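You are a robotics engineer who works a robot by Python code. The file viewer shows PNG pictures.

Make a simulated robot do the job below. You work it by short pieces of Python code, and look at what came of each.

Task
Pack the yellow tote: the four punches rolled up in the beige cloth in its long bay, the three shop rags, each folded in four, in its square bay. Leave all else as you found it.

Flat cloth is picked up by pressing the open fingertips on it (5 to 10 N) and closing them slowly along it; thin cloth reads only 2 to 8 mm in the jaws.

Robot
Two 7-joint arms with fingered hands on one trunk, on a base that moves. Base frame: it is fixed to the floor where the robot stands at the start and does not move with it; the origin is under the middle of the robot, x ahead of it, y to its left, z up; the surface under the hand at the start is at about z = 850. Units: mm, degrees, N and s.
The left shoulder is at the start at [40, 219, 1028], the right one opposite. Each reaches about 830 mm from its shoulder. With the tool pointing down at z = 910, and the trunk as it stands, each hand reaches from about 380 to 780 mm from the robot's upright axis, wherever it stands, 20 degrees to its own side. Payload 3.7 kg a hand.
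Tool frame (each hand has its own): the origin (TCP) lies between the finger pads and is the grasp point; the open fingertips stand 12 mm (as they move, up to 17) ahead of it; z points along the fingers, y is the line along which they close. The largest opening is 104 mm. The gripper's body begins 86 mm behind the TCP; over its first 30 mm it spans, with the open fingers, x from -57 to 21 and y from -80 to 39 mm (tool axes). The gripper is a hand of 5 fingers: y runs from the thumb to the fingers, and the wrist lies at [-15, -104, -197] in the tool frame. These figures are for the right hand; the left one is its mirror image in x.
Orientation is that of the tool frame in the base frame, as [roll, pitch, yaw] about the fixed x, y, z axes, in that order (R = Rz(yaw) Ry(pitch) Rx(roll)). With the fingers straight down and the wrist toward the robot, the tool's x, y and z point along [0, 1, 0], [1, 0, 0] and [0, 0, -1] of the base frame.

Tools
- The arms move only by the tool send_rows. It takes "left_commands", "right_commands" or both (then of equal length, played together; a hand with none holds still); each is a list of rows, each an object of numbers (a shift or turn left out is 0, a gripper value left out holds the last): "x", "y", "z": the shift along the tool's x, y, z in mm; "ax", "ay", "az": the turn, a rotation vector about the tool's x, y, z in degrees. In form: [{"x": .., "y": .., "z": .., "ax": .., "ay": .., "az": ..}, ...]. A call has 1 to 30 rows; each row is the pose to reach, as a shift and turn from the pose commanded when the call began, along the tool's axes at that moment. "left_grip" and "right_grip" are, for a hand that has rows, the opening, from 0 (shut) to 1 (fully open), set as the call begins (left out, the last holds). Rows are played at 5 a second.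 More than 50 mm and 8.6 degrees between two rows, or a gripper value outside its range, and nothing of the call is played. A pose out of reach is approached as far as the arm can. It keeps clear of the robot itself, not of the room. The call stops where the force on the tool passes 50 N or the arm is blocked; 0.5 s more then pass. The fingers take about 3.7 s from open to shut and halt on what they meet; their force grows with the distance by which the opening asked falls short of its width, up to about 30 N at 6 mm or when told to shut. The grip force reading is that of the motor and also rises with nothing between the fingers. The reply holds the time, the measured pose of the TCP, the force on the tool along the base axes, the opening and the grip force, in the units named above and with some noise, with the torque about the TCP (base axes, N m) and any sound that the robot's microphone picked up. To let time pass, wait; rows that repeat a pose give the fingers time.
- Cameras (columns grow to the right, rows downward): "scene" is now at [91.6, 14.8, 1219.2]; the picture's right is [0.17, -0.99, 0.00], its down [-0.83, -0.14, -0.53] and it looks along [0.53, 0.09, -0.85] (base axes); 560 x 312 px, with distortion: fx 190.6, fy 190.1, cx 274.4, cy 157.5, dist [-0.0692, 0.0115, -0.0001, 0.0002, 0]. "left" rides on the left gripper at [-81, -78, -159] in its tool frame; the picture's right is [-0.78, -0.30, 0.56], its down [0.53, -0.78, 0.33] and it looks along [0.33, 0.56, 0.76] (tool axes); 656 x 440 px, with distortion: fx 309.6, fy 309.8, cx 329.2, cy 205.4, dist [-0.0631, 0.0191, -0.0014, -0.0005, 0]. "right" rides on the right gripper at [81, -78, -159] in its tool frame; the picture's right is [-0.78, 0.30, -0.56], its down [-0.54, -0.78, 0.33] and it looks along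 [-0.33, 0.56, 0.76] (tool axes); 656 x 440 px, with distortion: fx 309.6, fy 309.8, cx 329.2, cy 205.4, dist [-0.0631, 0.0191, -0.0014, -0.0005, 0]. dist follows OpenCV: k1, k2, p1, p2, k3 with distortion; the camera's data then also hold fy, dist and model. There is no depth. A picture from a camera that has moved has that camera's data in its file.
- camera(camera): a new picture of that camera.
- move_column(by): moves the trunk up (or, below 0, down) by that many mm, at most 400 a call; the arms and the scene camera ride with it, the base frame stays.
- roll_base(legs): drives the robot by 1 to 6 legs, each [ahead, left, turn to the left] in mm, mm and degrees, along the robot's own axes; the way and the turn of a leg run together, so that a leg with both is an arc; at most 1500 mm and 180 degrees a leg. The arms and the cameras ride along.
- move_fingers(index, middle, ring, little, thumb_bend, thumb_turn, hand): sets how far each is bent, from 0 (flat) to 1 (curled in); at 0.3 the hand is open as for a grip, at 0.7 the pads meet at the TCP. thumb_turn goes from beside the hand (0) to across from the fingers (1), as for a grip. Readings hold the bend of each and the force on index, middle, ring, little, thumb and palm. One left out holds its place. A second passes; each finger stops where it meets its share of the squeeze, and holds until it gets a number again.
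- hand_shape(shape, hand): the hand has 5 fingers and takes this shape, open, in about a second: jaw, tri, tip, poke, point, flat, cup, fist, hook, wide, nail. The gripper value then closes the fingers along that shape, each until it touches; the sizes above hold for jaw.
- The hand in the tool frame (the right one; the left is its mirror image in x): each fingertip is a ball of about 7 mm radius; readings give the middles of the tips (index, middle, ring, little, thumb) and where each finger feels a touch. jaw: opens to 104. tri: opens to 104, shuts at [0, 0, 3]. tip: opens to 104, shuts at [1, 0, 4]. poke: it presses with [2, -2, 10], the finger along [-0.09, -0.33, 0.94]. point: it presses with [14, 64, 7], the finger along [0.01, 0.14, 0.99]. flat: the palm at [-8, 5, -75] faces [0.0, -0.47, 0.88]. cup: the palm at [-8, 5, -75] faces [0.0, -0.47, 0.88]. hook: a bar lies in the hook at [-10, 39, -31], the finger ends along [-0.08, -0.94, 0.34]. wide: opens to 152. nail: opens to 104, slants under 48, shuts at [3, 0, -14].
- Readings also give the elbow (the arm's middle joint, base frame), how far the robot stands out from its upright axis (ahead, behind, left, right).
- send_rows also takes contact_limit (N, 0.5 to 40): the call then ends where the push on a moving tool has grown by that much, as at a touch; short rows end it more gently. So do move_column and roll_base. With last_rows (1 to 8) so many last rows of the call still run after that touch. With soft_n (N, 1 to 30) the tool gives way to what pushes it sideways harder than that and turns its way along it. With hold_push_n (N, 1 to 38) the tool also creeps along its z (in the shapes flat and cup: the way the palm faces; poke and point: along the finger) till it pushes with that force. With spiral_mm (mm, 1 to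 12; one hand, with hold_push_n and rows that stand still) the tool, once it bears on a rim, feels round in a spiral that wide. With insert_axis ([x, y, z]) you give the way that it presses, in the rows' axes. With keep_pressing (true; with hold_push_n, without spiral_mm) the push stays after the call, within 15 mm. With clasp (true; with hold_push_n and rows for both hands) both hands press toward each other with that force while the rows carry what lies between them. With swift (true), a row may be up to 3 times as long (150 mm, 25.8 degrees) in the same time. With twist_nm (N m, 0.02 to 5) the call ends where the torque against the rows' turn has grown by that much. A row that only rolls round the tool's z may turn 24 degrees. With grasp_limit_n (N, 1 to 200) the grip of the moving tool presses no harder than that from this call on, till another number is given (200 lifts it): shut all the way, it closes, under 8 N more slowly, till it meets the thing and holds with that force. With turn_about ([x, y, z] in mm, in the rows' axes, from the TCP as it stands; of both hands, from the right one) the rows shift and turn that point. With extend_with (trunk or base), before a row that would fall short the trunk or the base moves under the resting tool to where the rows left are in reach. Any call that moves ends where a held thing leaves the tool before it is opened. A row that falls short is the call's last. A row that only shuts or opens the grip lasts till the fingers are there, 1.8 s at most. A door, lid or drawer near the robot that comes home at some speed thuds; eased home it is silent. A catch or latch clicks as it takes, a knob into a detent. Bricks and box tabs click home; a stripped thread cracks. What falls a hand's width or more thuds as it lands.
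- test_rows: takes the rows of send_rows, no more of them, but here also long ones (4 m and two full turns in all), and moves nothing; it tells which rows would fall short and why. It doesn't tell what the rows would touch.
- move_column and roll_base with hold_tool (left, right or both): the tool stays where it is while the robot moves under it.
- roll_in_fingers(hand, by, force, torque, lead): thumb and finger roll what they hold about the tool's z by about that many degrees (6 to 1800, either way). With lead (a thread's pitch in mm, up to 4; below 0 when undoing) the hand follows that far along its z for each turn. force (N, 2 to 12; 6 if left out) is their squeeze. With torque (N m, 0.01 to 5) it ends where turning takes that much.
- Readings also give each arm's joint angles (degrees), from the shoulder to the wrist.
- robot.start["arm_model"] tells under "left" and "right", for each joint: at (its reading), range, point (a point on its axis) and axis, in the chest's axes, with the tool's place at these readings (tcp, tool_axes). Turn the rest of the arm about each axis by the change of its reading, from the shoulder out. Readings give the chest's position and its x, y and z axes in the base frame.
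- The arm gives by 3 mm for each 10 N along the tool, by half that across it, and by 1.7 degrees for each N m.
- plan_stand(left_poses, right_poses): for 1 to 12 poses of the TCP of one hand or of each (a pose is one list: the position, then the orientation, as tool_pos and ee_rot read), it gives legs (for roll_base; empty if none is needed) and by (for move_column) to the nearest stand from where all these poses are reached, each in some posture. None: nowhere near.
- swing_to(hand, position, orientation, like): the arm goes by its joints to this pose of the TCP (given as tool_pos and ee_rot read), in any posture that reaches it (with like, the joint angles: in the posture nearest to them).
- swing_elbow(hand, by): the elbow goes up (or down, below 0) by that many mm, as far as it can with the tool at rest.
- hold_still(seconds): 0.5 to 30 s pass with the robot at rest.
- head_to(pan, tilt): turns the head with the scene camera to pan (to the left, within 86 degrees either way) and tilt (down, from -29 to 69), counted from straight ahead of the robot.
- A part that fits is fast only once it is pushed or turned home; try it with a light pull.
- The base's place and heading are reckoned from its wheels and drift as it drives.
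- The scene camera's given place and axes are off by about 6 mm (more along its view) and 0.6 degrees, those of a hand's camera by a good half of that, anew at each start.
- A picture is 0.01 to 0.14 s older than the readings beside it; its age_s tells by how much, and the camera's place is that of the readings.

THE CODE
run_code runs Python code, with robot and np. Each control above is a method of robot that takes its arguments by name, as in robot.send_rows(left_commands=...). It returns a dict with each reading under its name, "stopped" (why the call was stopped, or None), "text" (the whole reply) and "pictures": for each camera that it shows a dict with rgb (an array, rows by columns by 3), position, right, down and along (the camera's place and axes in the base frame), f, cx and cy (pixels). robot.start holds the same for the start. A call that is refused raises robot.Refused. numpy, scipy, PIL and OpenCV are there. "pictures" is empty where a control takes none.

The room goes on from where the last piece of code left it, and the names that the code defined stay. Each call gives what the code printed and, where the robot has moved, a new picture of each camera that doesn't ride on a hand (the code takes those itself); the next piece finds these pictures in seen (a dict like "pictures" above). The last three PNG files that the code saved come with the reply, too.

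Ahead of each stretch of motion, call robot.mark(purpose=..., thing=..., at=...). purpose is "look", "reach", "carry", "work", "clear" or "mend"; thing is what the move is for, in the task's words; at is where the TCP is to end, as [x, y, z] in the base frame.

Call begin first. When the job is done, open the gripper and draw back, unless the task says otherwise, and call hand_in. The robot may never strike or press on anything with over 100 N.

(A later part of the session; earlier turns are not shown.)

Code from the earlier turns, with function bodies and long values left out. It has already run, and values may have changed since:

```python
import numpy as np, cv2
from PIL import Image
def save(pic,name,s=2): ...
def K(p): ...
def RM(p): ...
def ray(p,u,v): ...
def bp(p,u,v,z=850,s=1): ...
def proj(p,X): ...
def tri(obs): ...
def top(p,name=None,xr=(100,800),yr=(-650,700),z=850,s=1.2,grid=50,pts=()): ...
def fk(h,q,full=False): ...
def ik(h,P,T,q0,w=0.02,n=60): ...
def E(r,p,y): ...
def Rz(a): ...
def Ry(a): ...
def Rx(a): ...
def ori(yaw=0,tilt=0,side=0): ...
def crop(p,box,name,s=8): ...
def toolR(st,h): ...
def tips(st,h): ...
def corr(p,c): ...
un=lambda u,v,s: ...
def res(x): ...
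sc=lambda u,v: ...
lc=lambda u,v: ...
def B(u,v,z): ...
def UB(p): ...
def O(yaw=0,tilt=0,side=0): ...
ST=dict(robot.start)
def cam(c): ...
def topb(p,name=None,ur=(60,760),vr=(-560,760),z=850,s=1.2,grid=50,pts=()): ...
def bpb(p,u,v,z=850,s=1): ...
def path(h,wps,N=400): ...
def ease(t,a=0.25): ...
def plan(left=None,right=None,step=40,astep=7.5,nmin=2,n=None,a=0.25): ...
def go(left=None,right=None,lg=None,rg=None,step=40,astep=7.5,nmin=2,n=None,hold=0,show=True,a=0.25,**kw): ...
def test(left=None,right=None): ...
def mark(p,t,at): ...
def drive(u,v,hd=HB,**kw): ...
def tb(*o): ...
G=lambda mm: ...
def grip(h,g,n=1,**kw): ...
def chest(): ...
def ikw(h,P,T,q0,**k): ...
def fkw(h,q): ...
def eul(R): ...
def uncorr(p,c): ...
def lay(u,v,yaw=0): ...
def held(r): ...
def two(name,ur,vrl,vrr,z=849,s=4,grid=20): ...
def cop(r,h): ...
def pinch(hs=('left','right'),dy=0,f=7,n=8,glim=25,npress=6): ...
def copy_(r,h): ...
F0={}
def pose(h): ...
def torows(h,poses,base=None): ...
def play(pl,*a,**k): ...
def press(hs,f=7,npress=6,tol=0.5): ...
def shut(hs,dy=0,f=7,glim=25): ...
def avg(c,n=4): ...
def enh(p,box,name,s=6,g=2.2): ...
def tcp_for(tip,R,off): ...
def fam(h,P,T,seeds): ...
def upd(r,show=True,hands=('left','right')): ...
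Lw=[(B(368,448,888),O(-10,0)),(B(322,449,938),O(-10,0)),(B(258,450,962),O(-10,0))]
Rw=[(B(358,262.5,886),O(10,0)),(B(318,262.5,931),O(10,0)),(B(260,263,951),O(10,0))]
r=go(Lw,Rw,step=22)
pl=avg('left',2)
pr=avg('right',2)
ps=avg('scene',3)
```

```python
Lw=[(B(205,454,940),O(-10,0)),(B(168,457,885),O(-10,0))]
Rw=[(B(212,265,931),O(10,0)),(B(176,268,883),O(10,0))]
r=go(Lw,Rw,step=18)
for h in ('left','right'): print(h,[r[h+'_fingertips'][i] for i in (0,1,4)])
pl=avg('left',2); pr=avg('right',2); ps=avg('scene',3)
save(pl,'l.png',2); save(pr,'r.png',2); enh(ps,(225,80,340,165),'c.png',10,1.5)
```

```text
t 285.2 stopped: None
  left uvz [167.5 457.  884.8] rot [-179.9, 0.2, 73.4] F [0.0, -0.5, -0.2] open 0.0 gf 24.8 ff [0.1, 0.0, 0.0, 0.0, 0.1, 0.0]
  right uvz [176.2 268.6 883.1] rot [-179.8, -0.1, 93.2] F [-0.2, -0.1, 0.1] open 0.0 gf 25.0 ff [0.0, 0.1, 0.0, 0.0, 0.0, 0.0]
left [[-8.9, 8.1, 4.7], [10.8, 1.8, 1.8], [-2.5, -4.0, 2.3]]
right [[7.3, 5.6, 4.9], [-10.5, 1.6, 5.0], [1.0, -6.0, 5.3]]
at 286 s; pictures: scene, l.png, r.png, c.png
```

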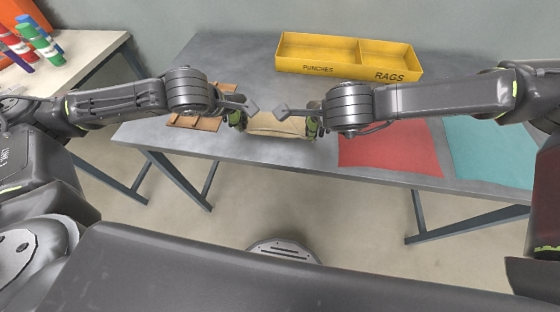

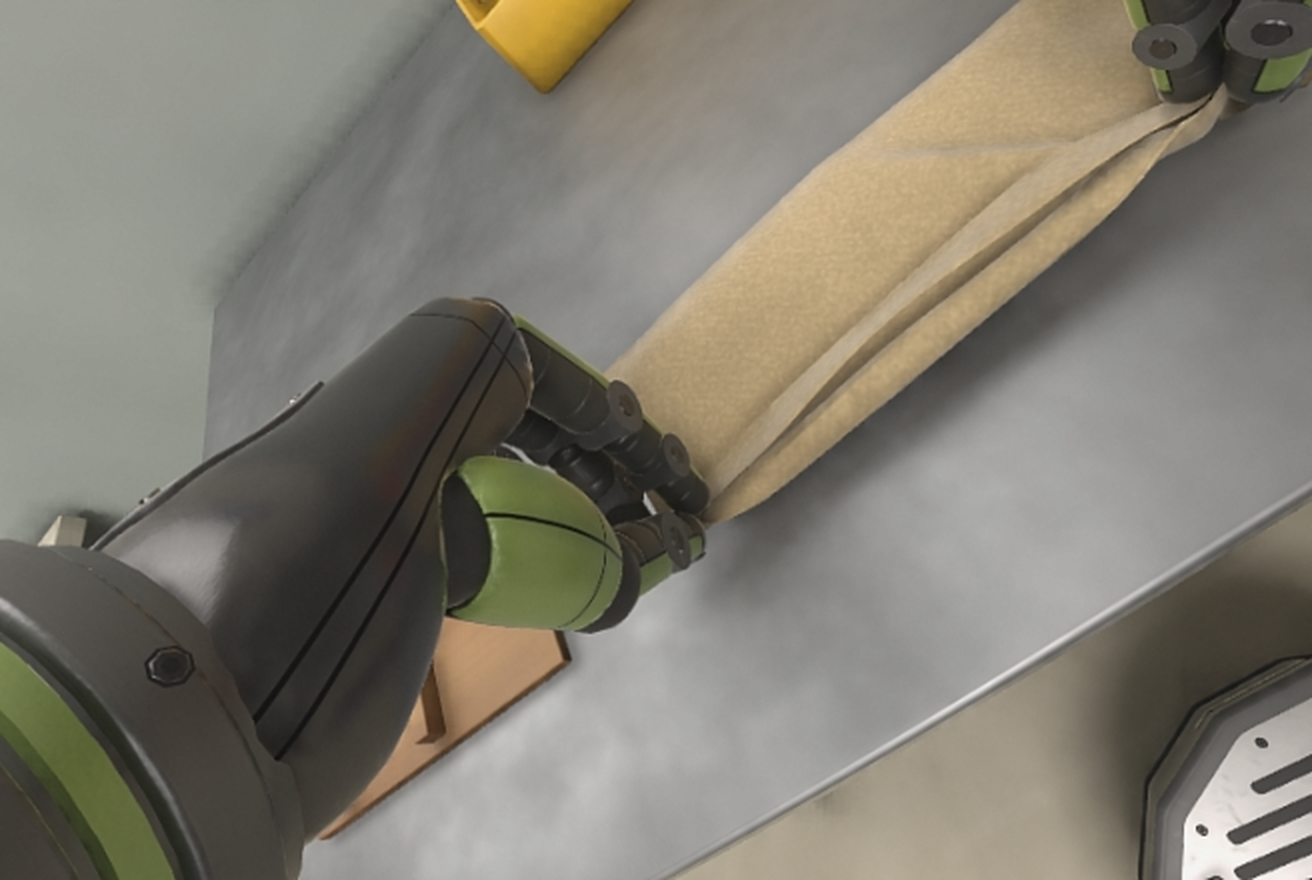

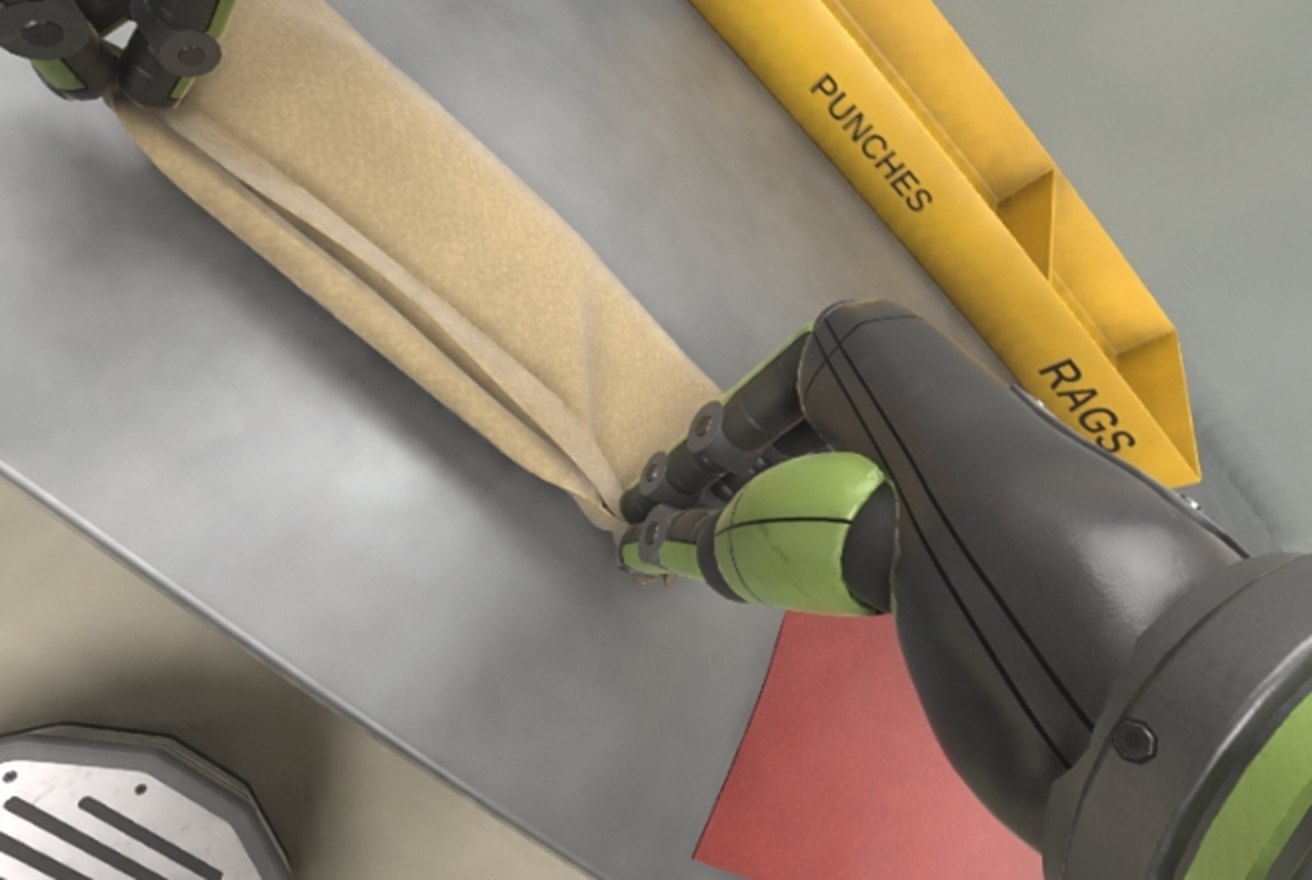

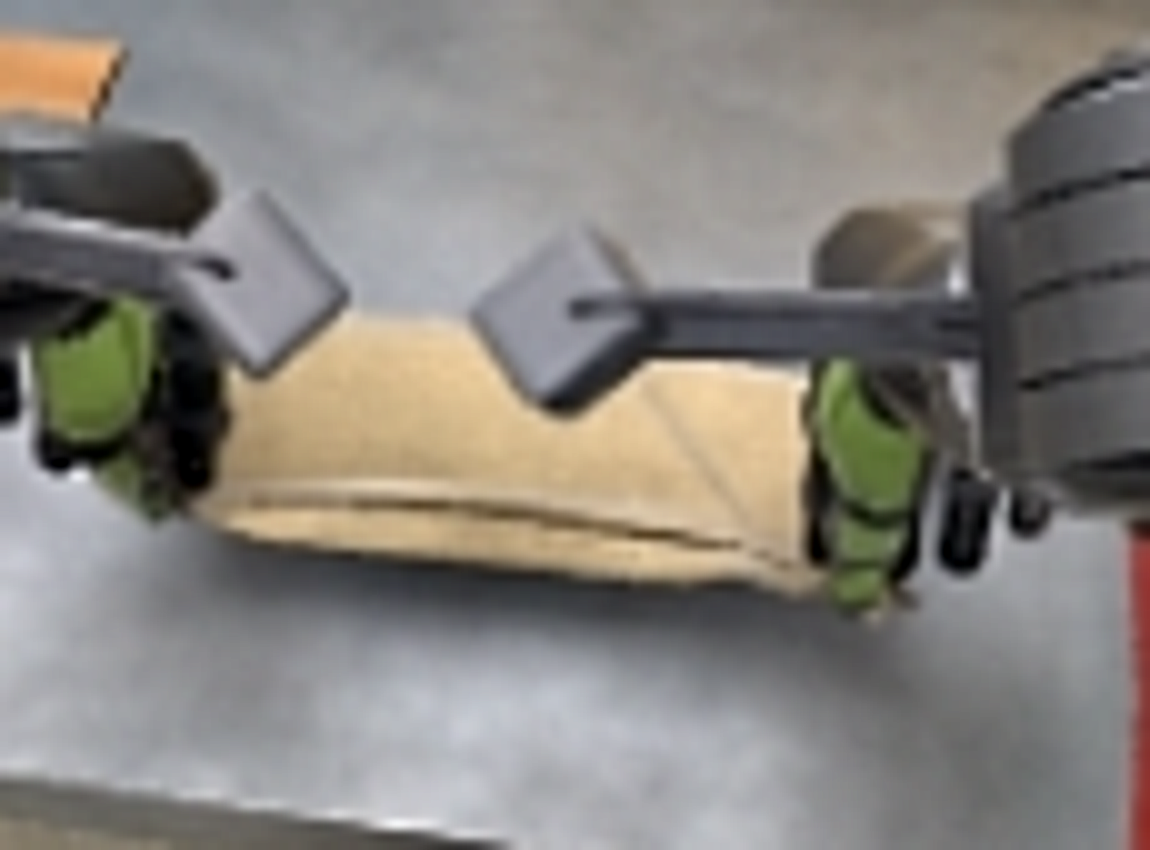

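```python
topb(pl,'a.png',ur=(120,320),vr=(230,500),z=866,s=4,grid=20); topb(pr,'b.png',ur=(120,320),vr=(230,500),z=866,s=4,grid=20)
```

```text
at 286 s; pictures: a.png, b.png
```

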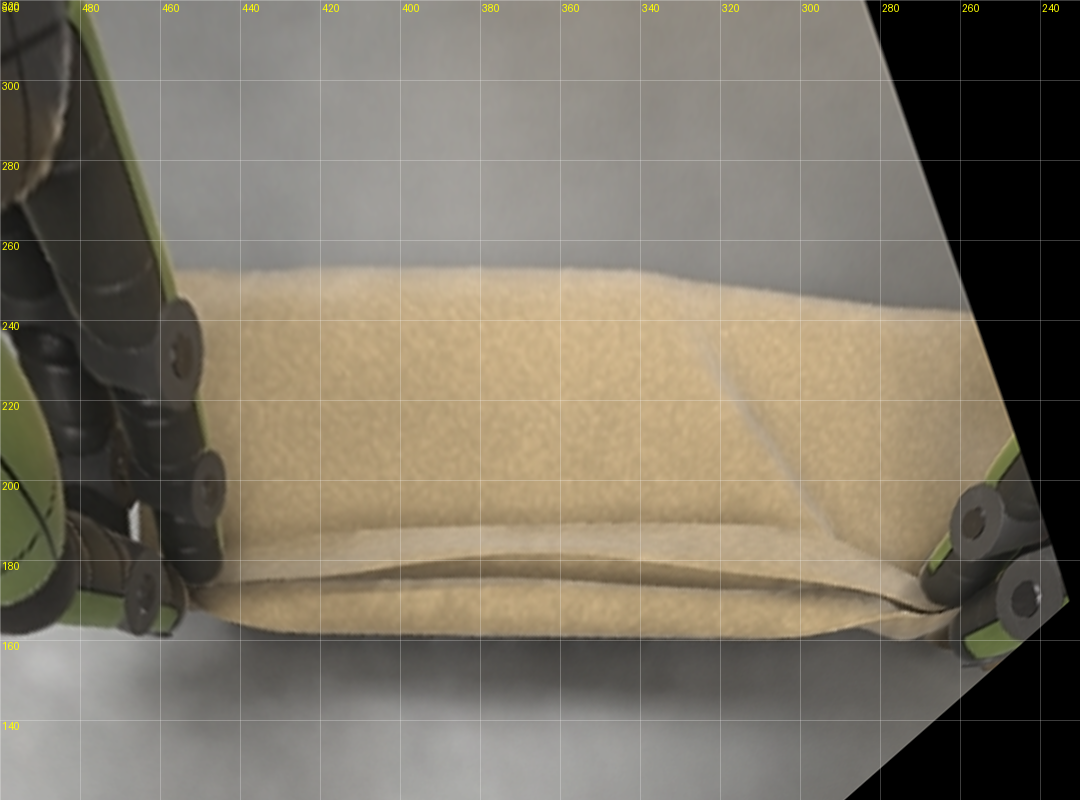

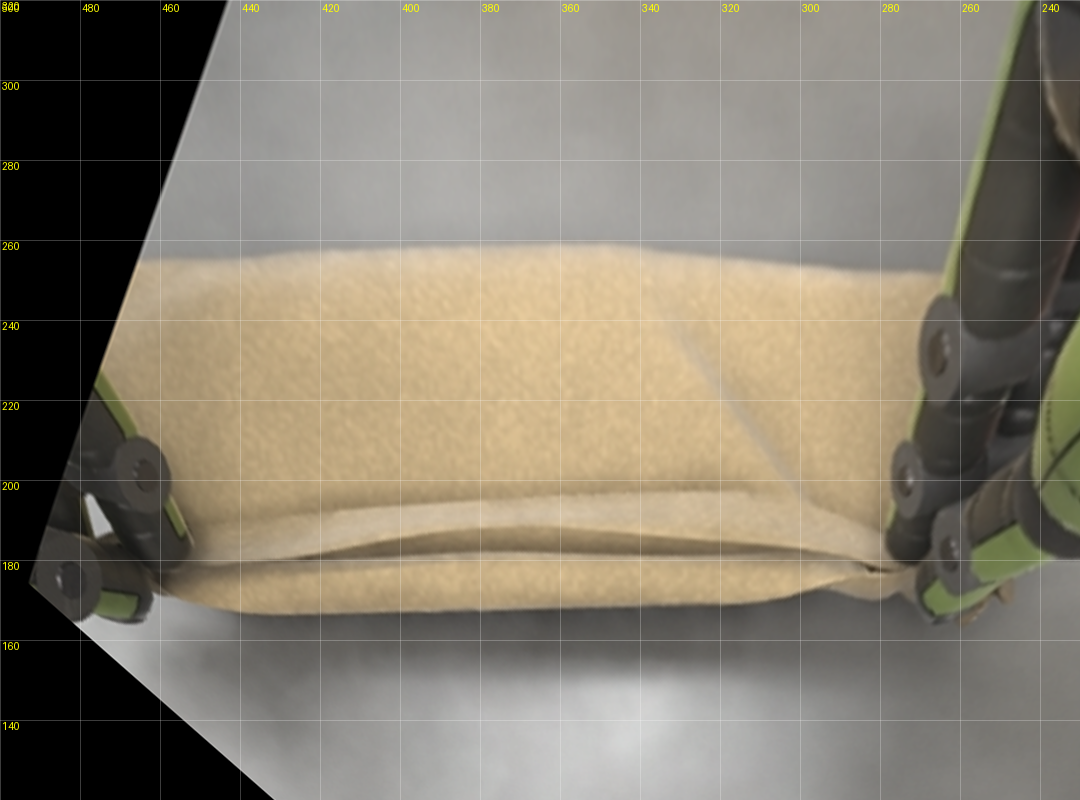

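```python
mark('work','beige cloth round the punches',B(125,458,868))
r=go([(B(169,458,866.5),O(-10,-6))],[(B(175,267,865),O(10,-6))],step=7,contact_limit=3)
print(r['left_contact_force'],r['right_contact_force'])
r=go([(B(122,460,868),O(-10,-8))],[(B(128,266,866.5),O(10,-8))],lg=G(30),rg=G(30),n=9,contact_limit=4)
pl=avg('left',2); pr=avg('right',2); ps=avg('scene',3)
save(pl,'l.png',2); save(pr,'r.png',2); enh(ps,(225,80,340,175),'c.png',10,1.5)
```

```text
t 286.9 stopped: None
  left uvz [169.2 457.9 867.1] rot [-174.3, -0.1, 73.3] F [0.1, -1.3, 0.2] open 0.0 gf 25.7 ff [0.1, 0.0, 0.0, 0.0, 0.1, 0.0]
  right uvz [175.1 266.8 865.7] rot [-174.2, -0.2, 93.2] F [0.4, 0.9, 1.1] open 0.0 gf 24.8 ff [0.0, 0.0, 0.0, 0.0, 0.1, 0.0]
[0.1, -1.3, 0.2] [0.4, 0.9, 1.1]
t 289.9 stopped: None
  left uvz [122.2 460.3 867.7] rot [-172.0, -0.2, 73.4] F [0.4, -0.2, -0.2] open 29.1 gf 0.0 ff [0.0, 0.0, 0.1, 0.0, 0.1, 0.0]
  right uvz [127.9 266.  865.6] rot [-172.1, 0.4, 93.1] F [0.0, -0.1, 1.0] open 30.2 gf 0.0 ff [0.0, 0.0, 0.0, 0.1, 0.0, 0.0]
at 290 s; pictures: scene, l.png, r.png, c.png
```

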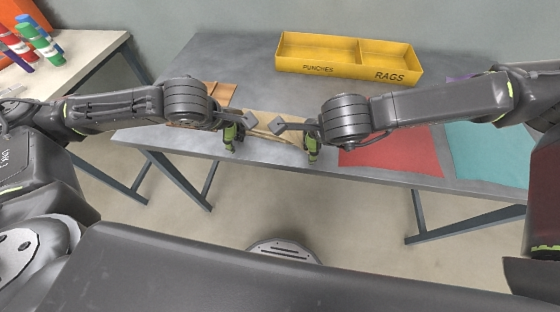

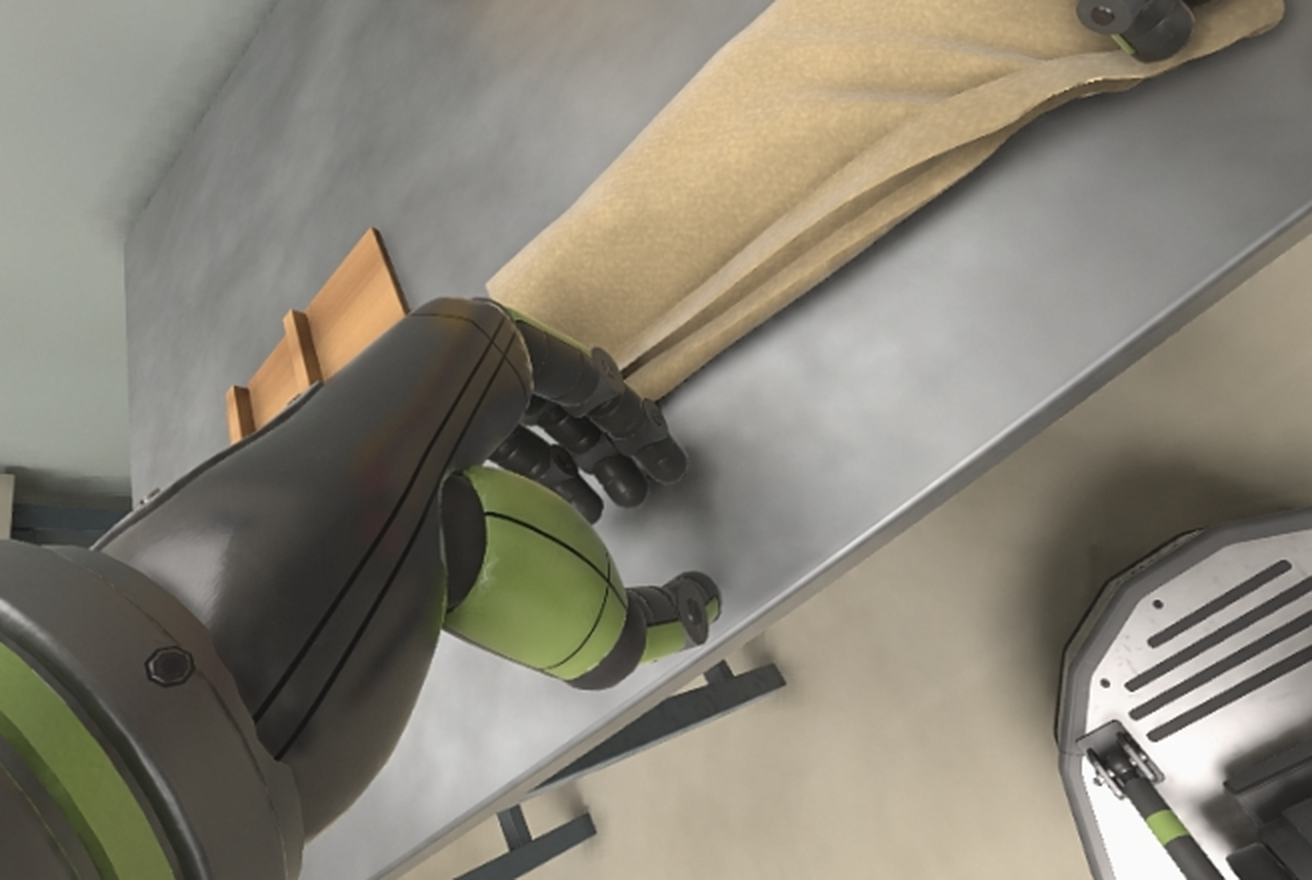

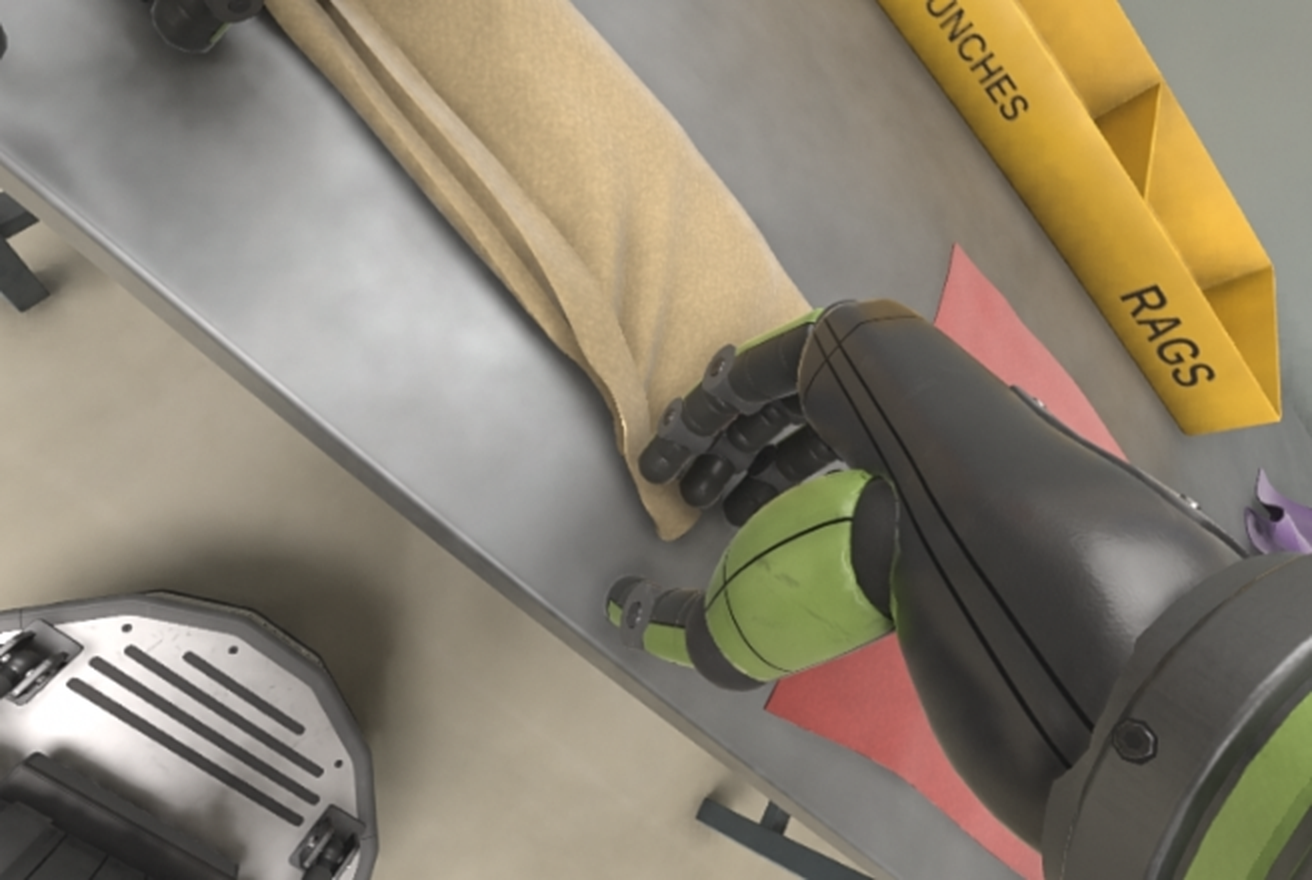

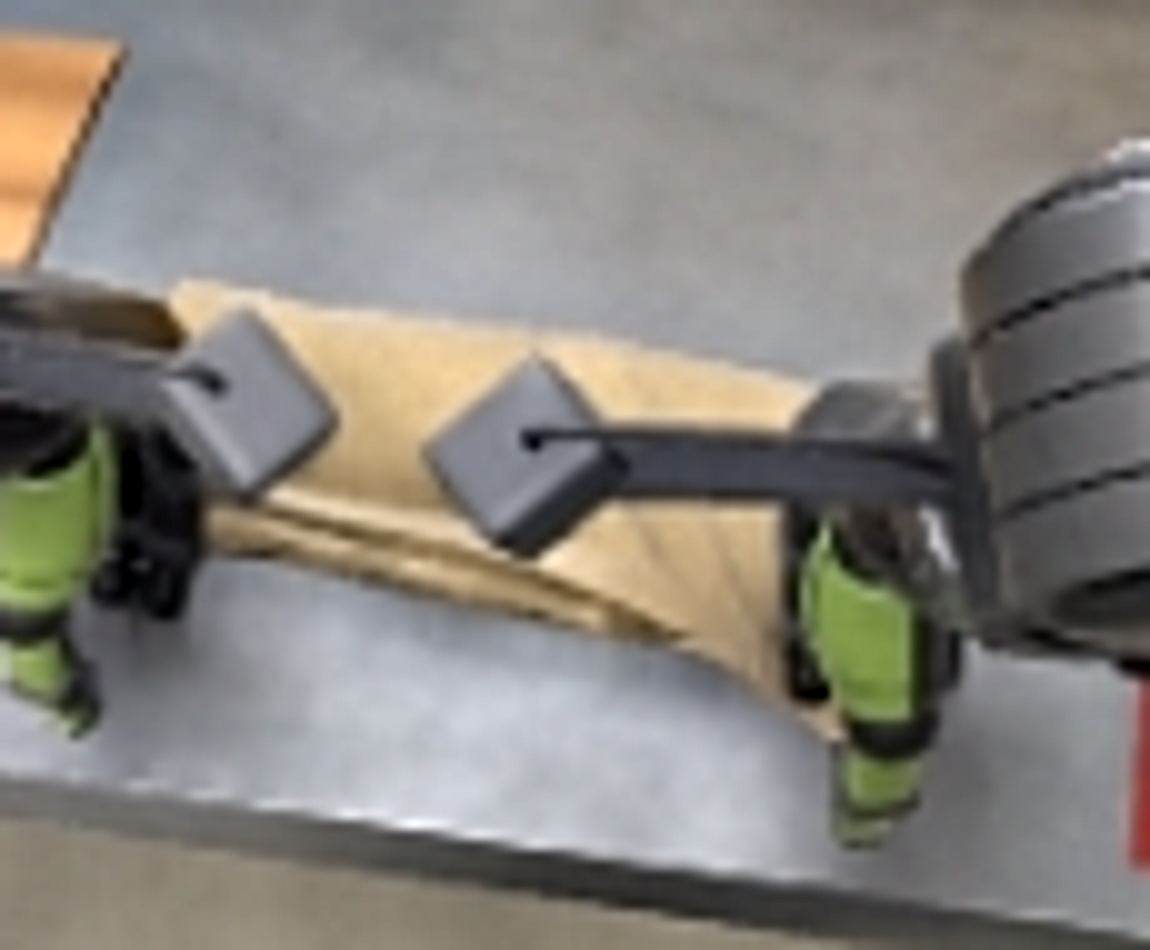

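```python
mark('reach','roll of punches in the beige cloth',B(220,462,897))
r=go([(B(132,461,888),O(-10,-6)),(B(180,463,903),O(-10,-2)),(B(218,464,900),O(-10,0))],[(B(136,265,887),O(10,-6)),(B(180,261,902),O(10,-2)),(B(216,259,899),O(10,0))],lg=G(56),rg=G(56),step=18)
pl=avg('left',3); pr=avg('right',3); ps=avg('scene',4)
save(pl,'l.png',2); save(pr,'r.png',2)
topb(pl,'_l.png',ur=(110,290),vr=(360,510),z=860,s=4.5,grid=20,pts=[UB(t) for t in tips(ST,'left')[[0,1,4]]])
topb(pr,'_r.png',ur=(110,290),vr=(220,370),z=860,s=4.5,grid=20,pts=[UB(t) for t in tips(ST,'right')[[0,1,4]]])
def cat(fs,name):
    ims=[Image.open(f) for f in fs]; I=Image.new('RGB',(sum(i.width+8 for i in ims),max(i.height for i in ims))); x=0
    for i in ims: I.paste(i,(x,0)); x+=i.width+8
    import os
    for f in fs: os.remove(f)
    I.save(name)
cat(['_l.png','_r.png'],'t.png')
```

```text
t 292.4 stopped: None
  left uvz [217.8 463.8 900. ] rot [-179.7, 0.1, 73.0] F [-0.3, -0.2, -0.3] open 54.9 gf 0.1 ff [0.0, 0.0, 0.0, 0.0, 0.1, 0.0]
  right uvz [215.5 259.5 898.6] rot [-179.7, 0.0, 93.7] F [-0.6, -0.2, 0.4] open 56.6 gf 0.0 ff [0.1, 0.0, 0.1, 0.0, 0.1, 0.0]
at 292 s; pictures: scene, l.png, r.png, t.png
```

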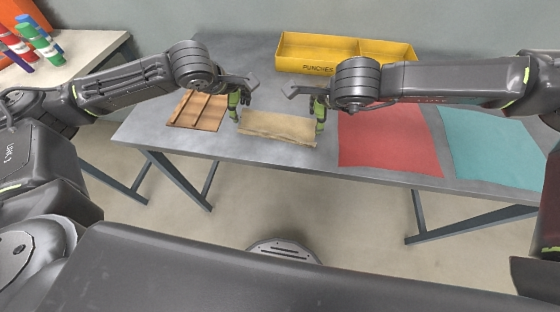

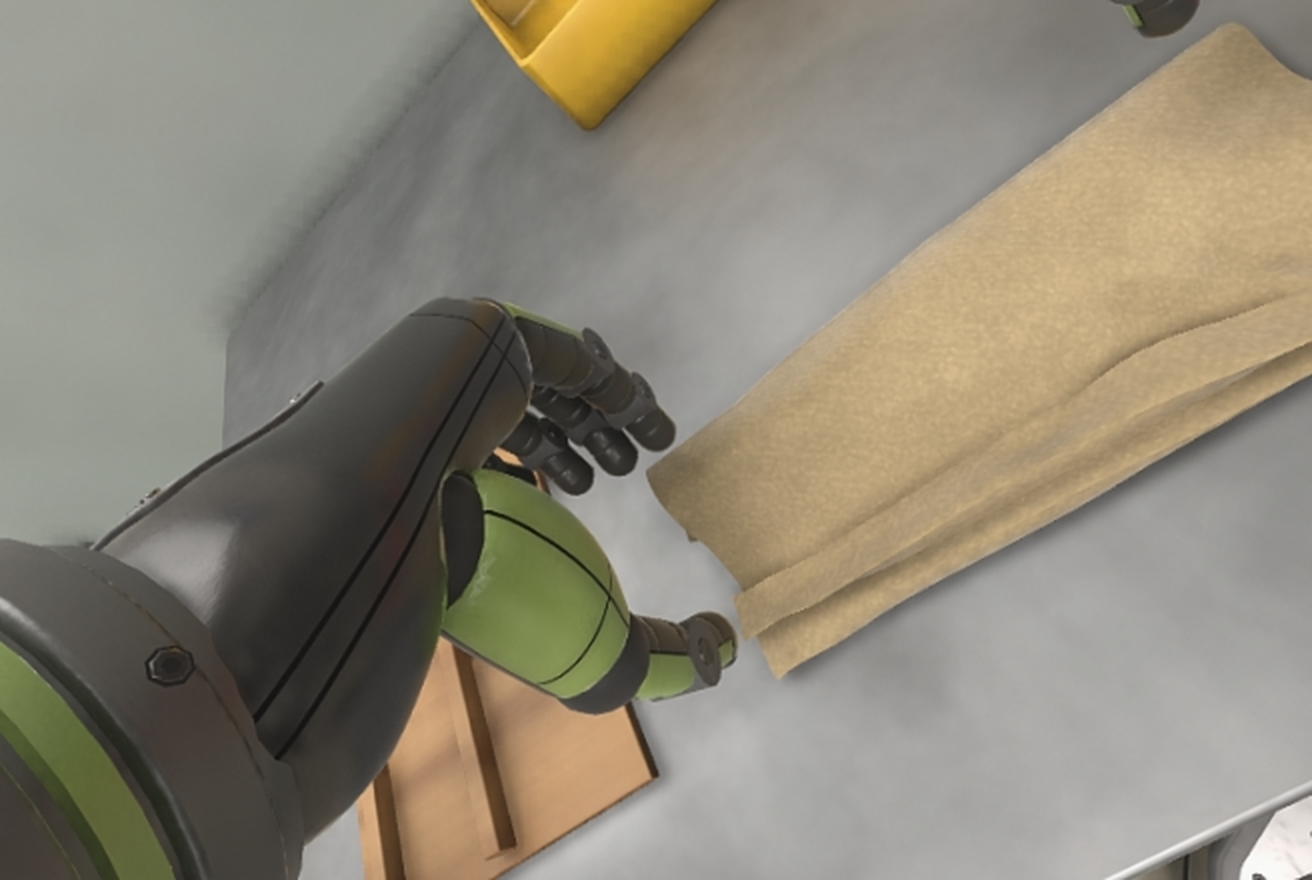

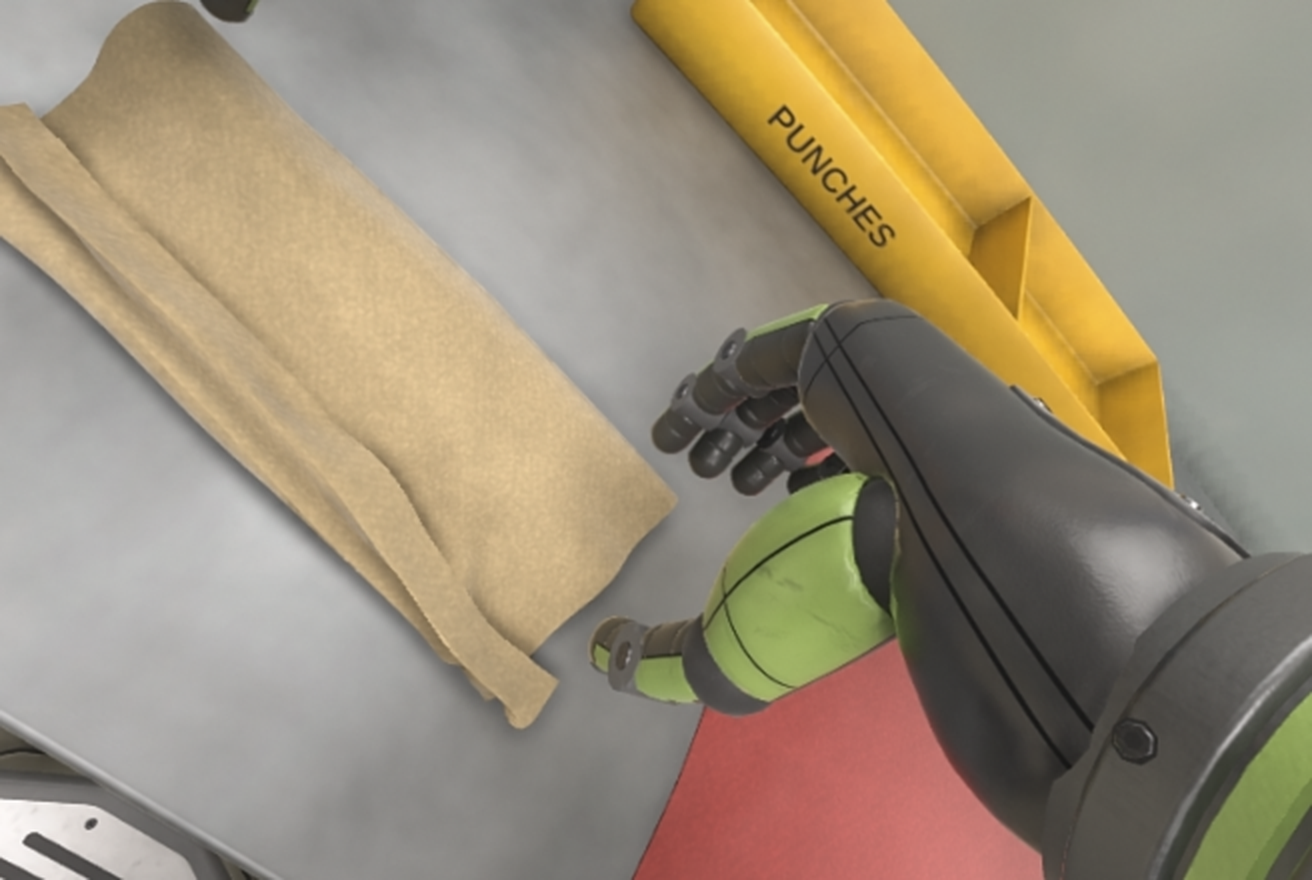

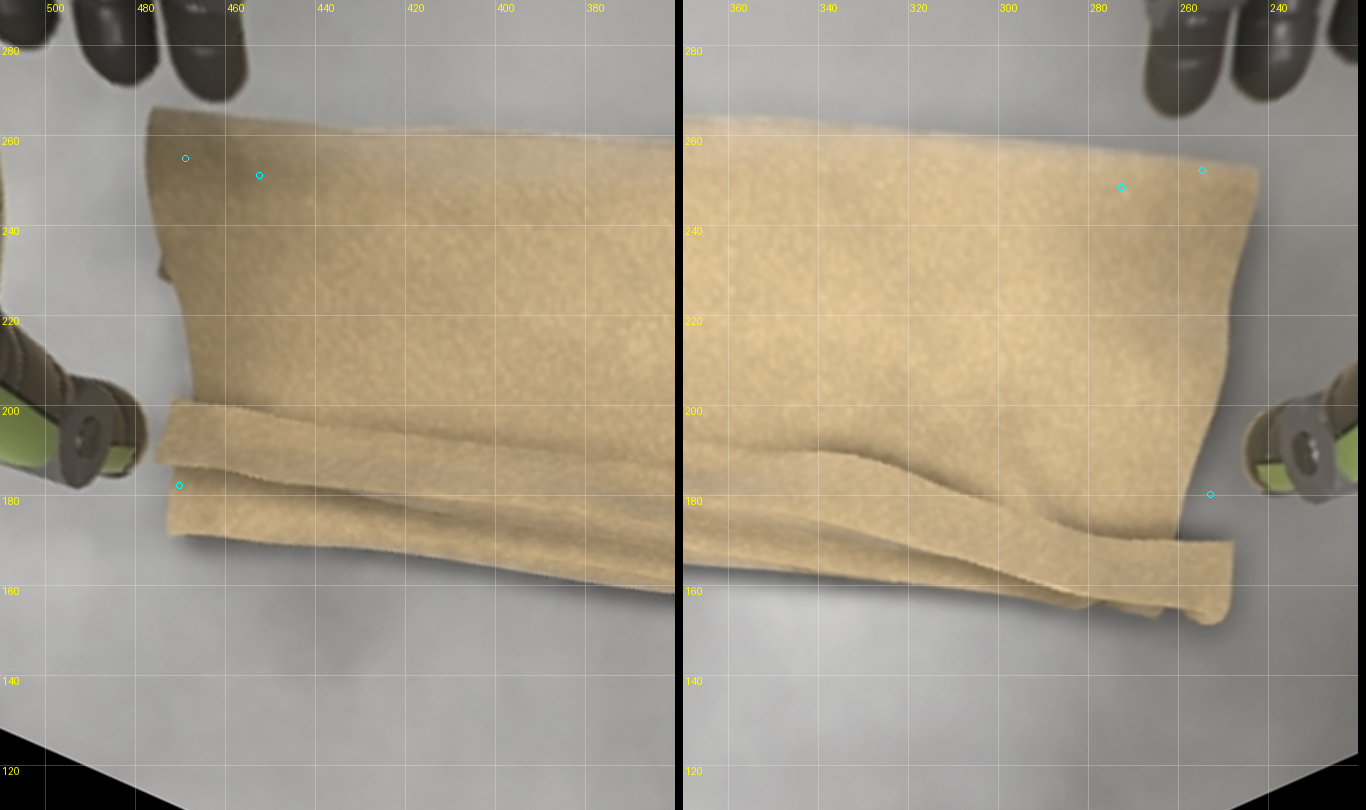

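```python
def press(hs,f=7,npress=6,tol=0.75,gain=16,its=2):
    for h in hs: F0[h]=(np.array(ST[h+'_contact_force']),np.array(ST[h+'_moment']))
    r=upd(robot.send_rows(**{h+'_commands':[{'x':0}]*npress for h in hs},hold_push_n=f),False)
    for it in range(its+1):
        c={h:copy_(r,h) for h in hs}; half={h:ST[h+'_opening']/2+7 for h in hs}
        print('  press',{h:(round(float(c[h][0]),1),round(c[h][1]),UB(r[h+'_tool_pos']).tolist()) for h in hs})
        if it==its or all(abs(c[h][1])<tol*half[h] and c[h][0]>0.55*f for h in hs): break
        a={h:(0 if abs(c[h][1])<0.45*half[h] else -np.clip(c[h][1]/half[h],-1,1)*gain/half[h]) for h in hs}
        r=upd(robot.send_rows(**{h+'_commands':[{'ax':float(a[h])}]*3 for h in hs},hold_push_n=f),False)
    return r
mark('reach','roll of punches in the beige cloth',B(240,454,863))
Lw=[(B(238,455,886),O(-7,-1)),(B(240,454,864),O(-7,-1.5))]
Rw=[(B(224,265,886),O(7,-1)),(B(225,266,862.5),O(7,-1.5))]
t=test(Lw,Rw)
r=go(Lw,Rw,lg=G(53),rg=G(62),step=9,hold=1,contact_limit=4)
print(r.get('left_touch'),r.get('right_touch'),cop(r,'left'),cop(r,'right'))
pl=avg('left',2); pr=avg('right',2)
enh(pl,(270,160,470,360),'a.png',4,1.5); enh(pr,(190,170,390,370),'b.png',4,1.5); cat(['a.png','b.png'],'t.png')
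```

```text
every row is in reach
left fingertips at the last pose, as now bent (base frame): [[324.0, 409.0, 859.0], [328.0, 425.0, 859.0], [332.0, 442.0, 863.0], [338.0, 456.0, 875.0], [256.0, 431.0, 862.0]]
right fingertips at the last pose, as now bent (base frame): [[290.0, 243.0, 858.0], [290.0, 226.0, 859.0], [291.0, 209.0, 862.0], [292.0, 195.0, 874.0], [219.0, 237.0, 860.0]]
t 295.0 stopped: None
  left uvz [240.5 453.8 863.7] rot [-178.8, 0.3, 76.3] F [-0.2, -0.2, -0.3] open 53.8 gf 0.0 ff [0.0, 0.0, 0.1, 0.0, 0.0, 0.0]
  right uvz [225.8 266.  862.7] rot [-179.0, -0.1, 90.3] F [-0.5, -0.4, 0.3] open 61.9 gf 0.1 ff [0.1, 0.1, 0.0, 0.1, 0.0, 0.1]
None None F -0.3 cop x -125 y -78 F 0.3 cop x 149 y 224
at 295 s; pictures: scene, t.png
```

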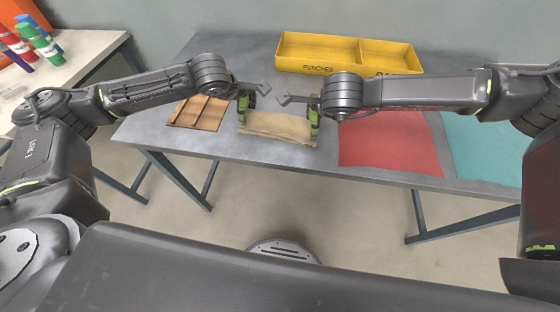

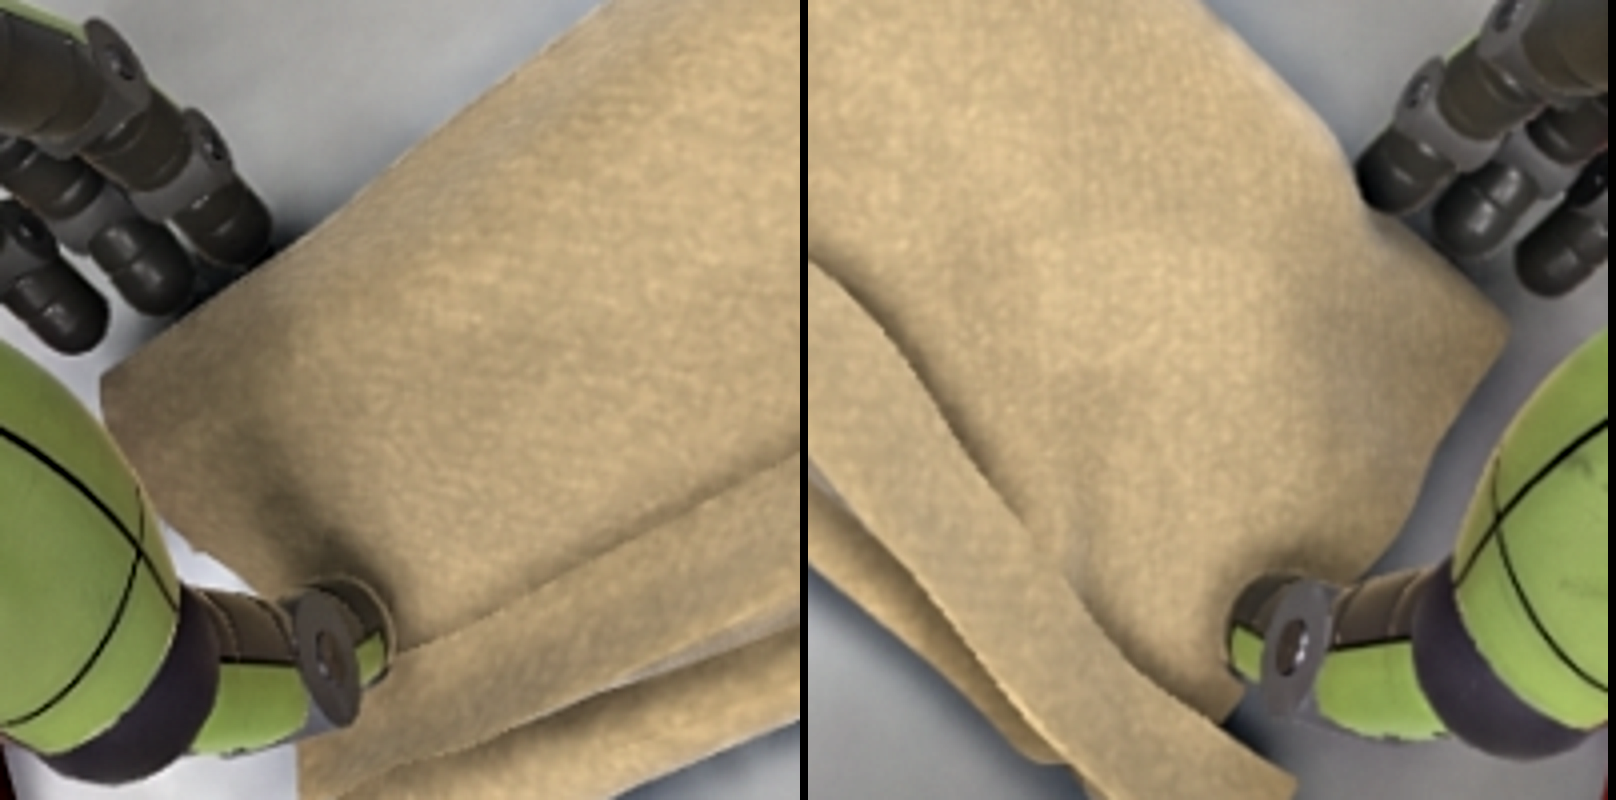

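```python
r=press(('left','right'),f=5,its=1)
r=shut(('left','right'),dy=0,f=5,glim=28)
pl=avg('left',2); pr=avg('right',2); ps=avg('scene',3)
save(pl,'l.png',2); save(pr,'r.png',2); enh(ps,(225,80,340,175),'c.png',10,1.5)
```

```text
press {'left': (5.1, 12, [240.6, 453.6, 860.1]), 'right': (5.3, 24, [226.1, 266.0, 859.1])}
t 302.8 stopped: None
  left uvz [240.1 453.3 861.7] rot [-179.0, 0.0, 76.3] F [-0.7, -0.5, 3.6] open 0.0 gf 27.9 ff [0.2, 0.1, 0.0, 0.1, 0.0, 0.1]
  right uvz [225.5 266.  860.5] rot [-178.7, -0.2, 90.3] F [-1.2, -1.0, 6.1] open 0.0 gf 28.4 ff [0.8, 0.0, 0.0, 0.0, 0.0, 0.0]
   left [[-6.0, 7.3, 4.9], [10.3, 2.9, 4.8], [-1.7, -7.5, 4.6]]
   right [[6.9, 9.2, 6.3], [-11.2, -0.7, 3.1], [0.6, -5.7, 3.3]]
at 307 s; pictures: scene, l.png, r.png, c.png
```

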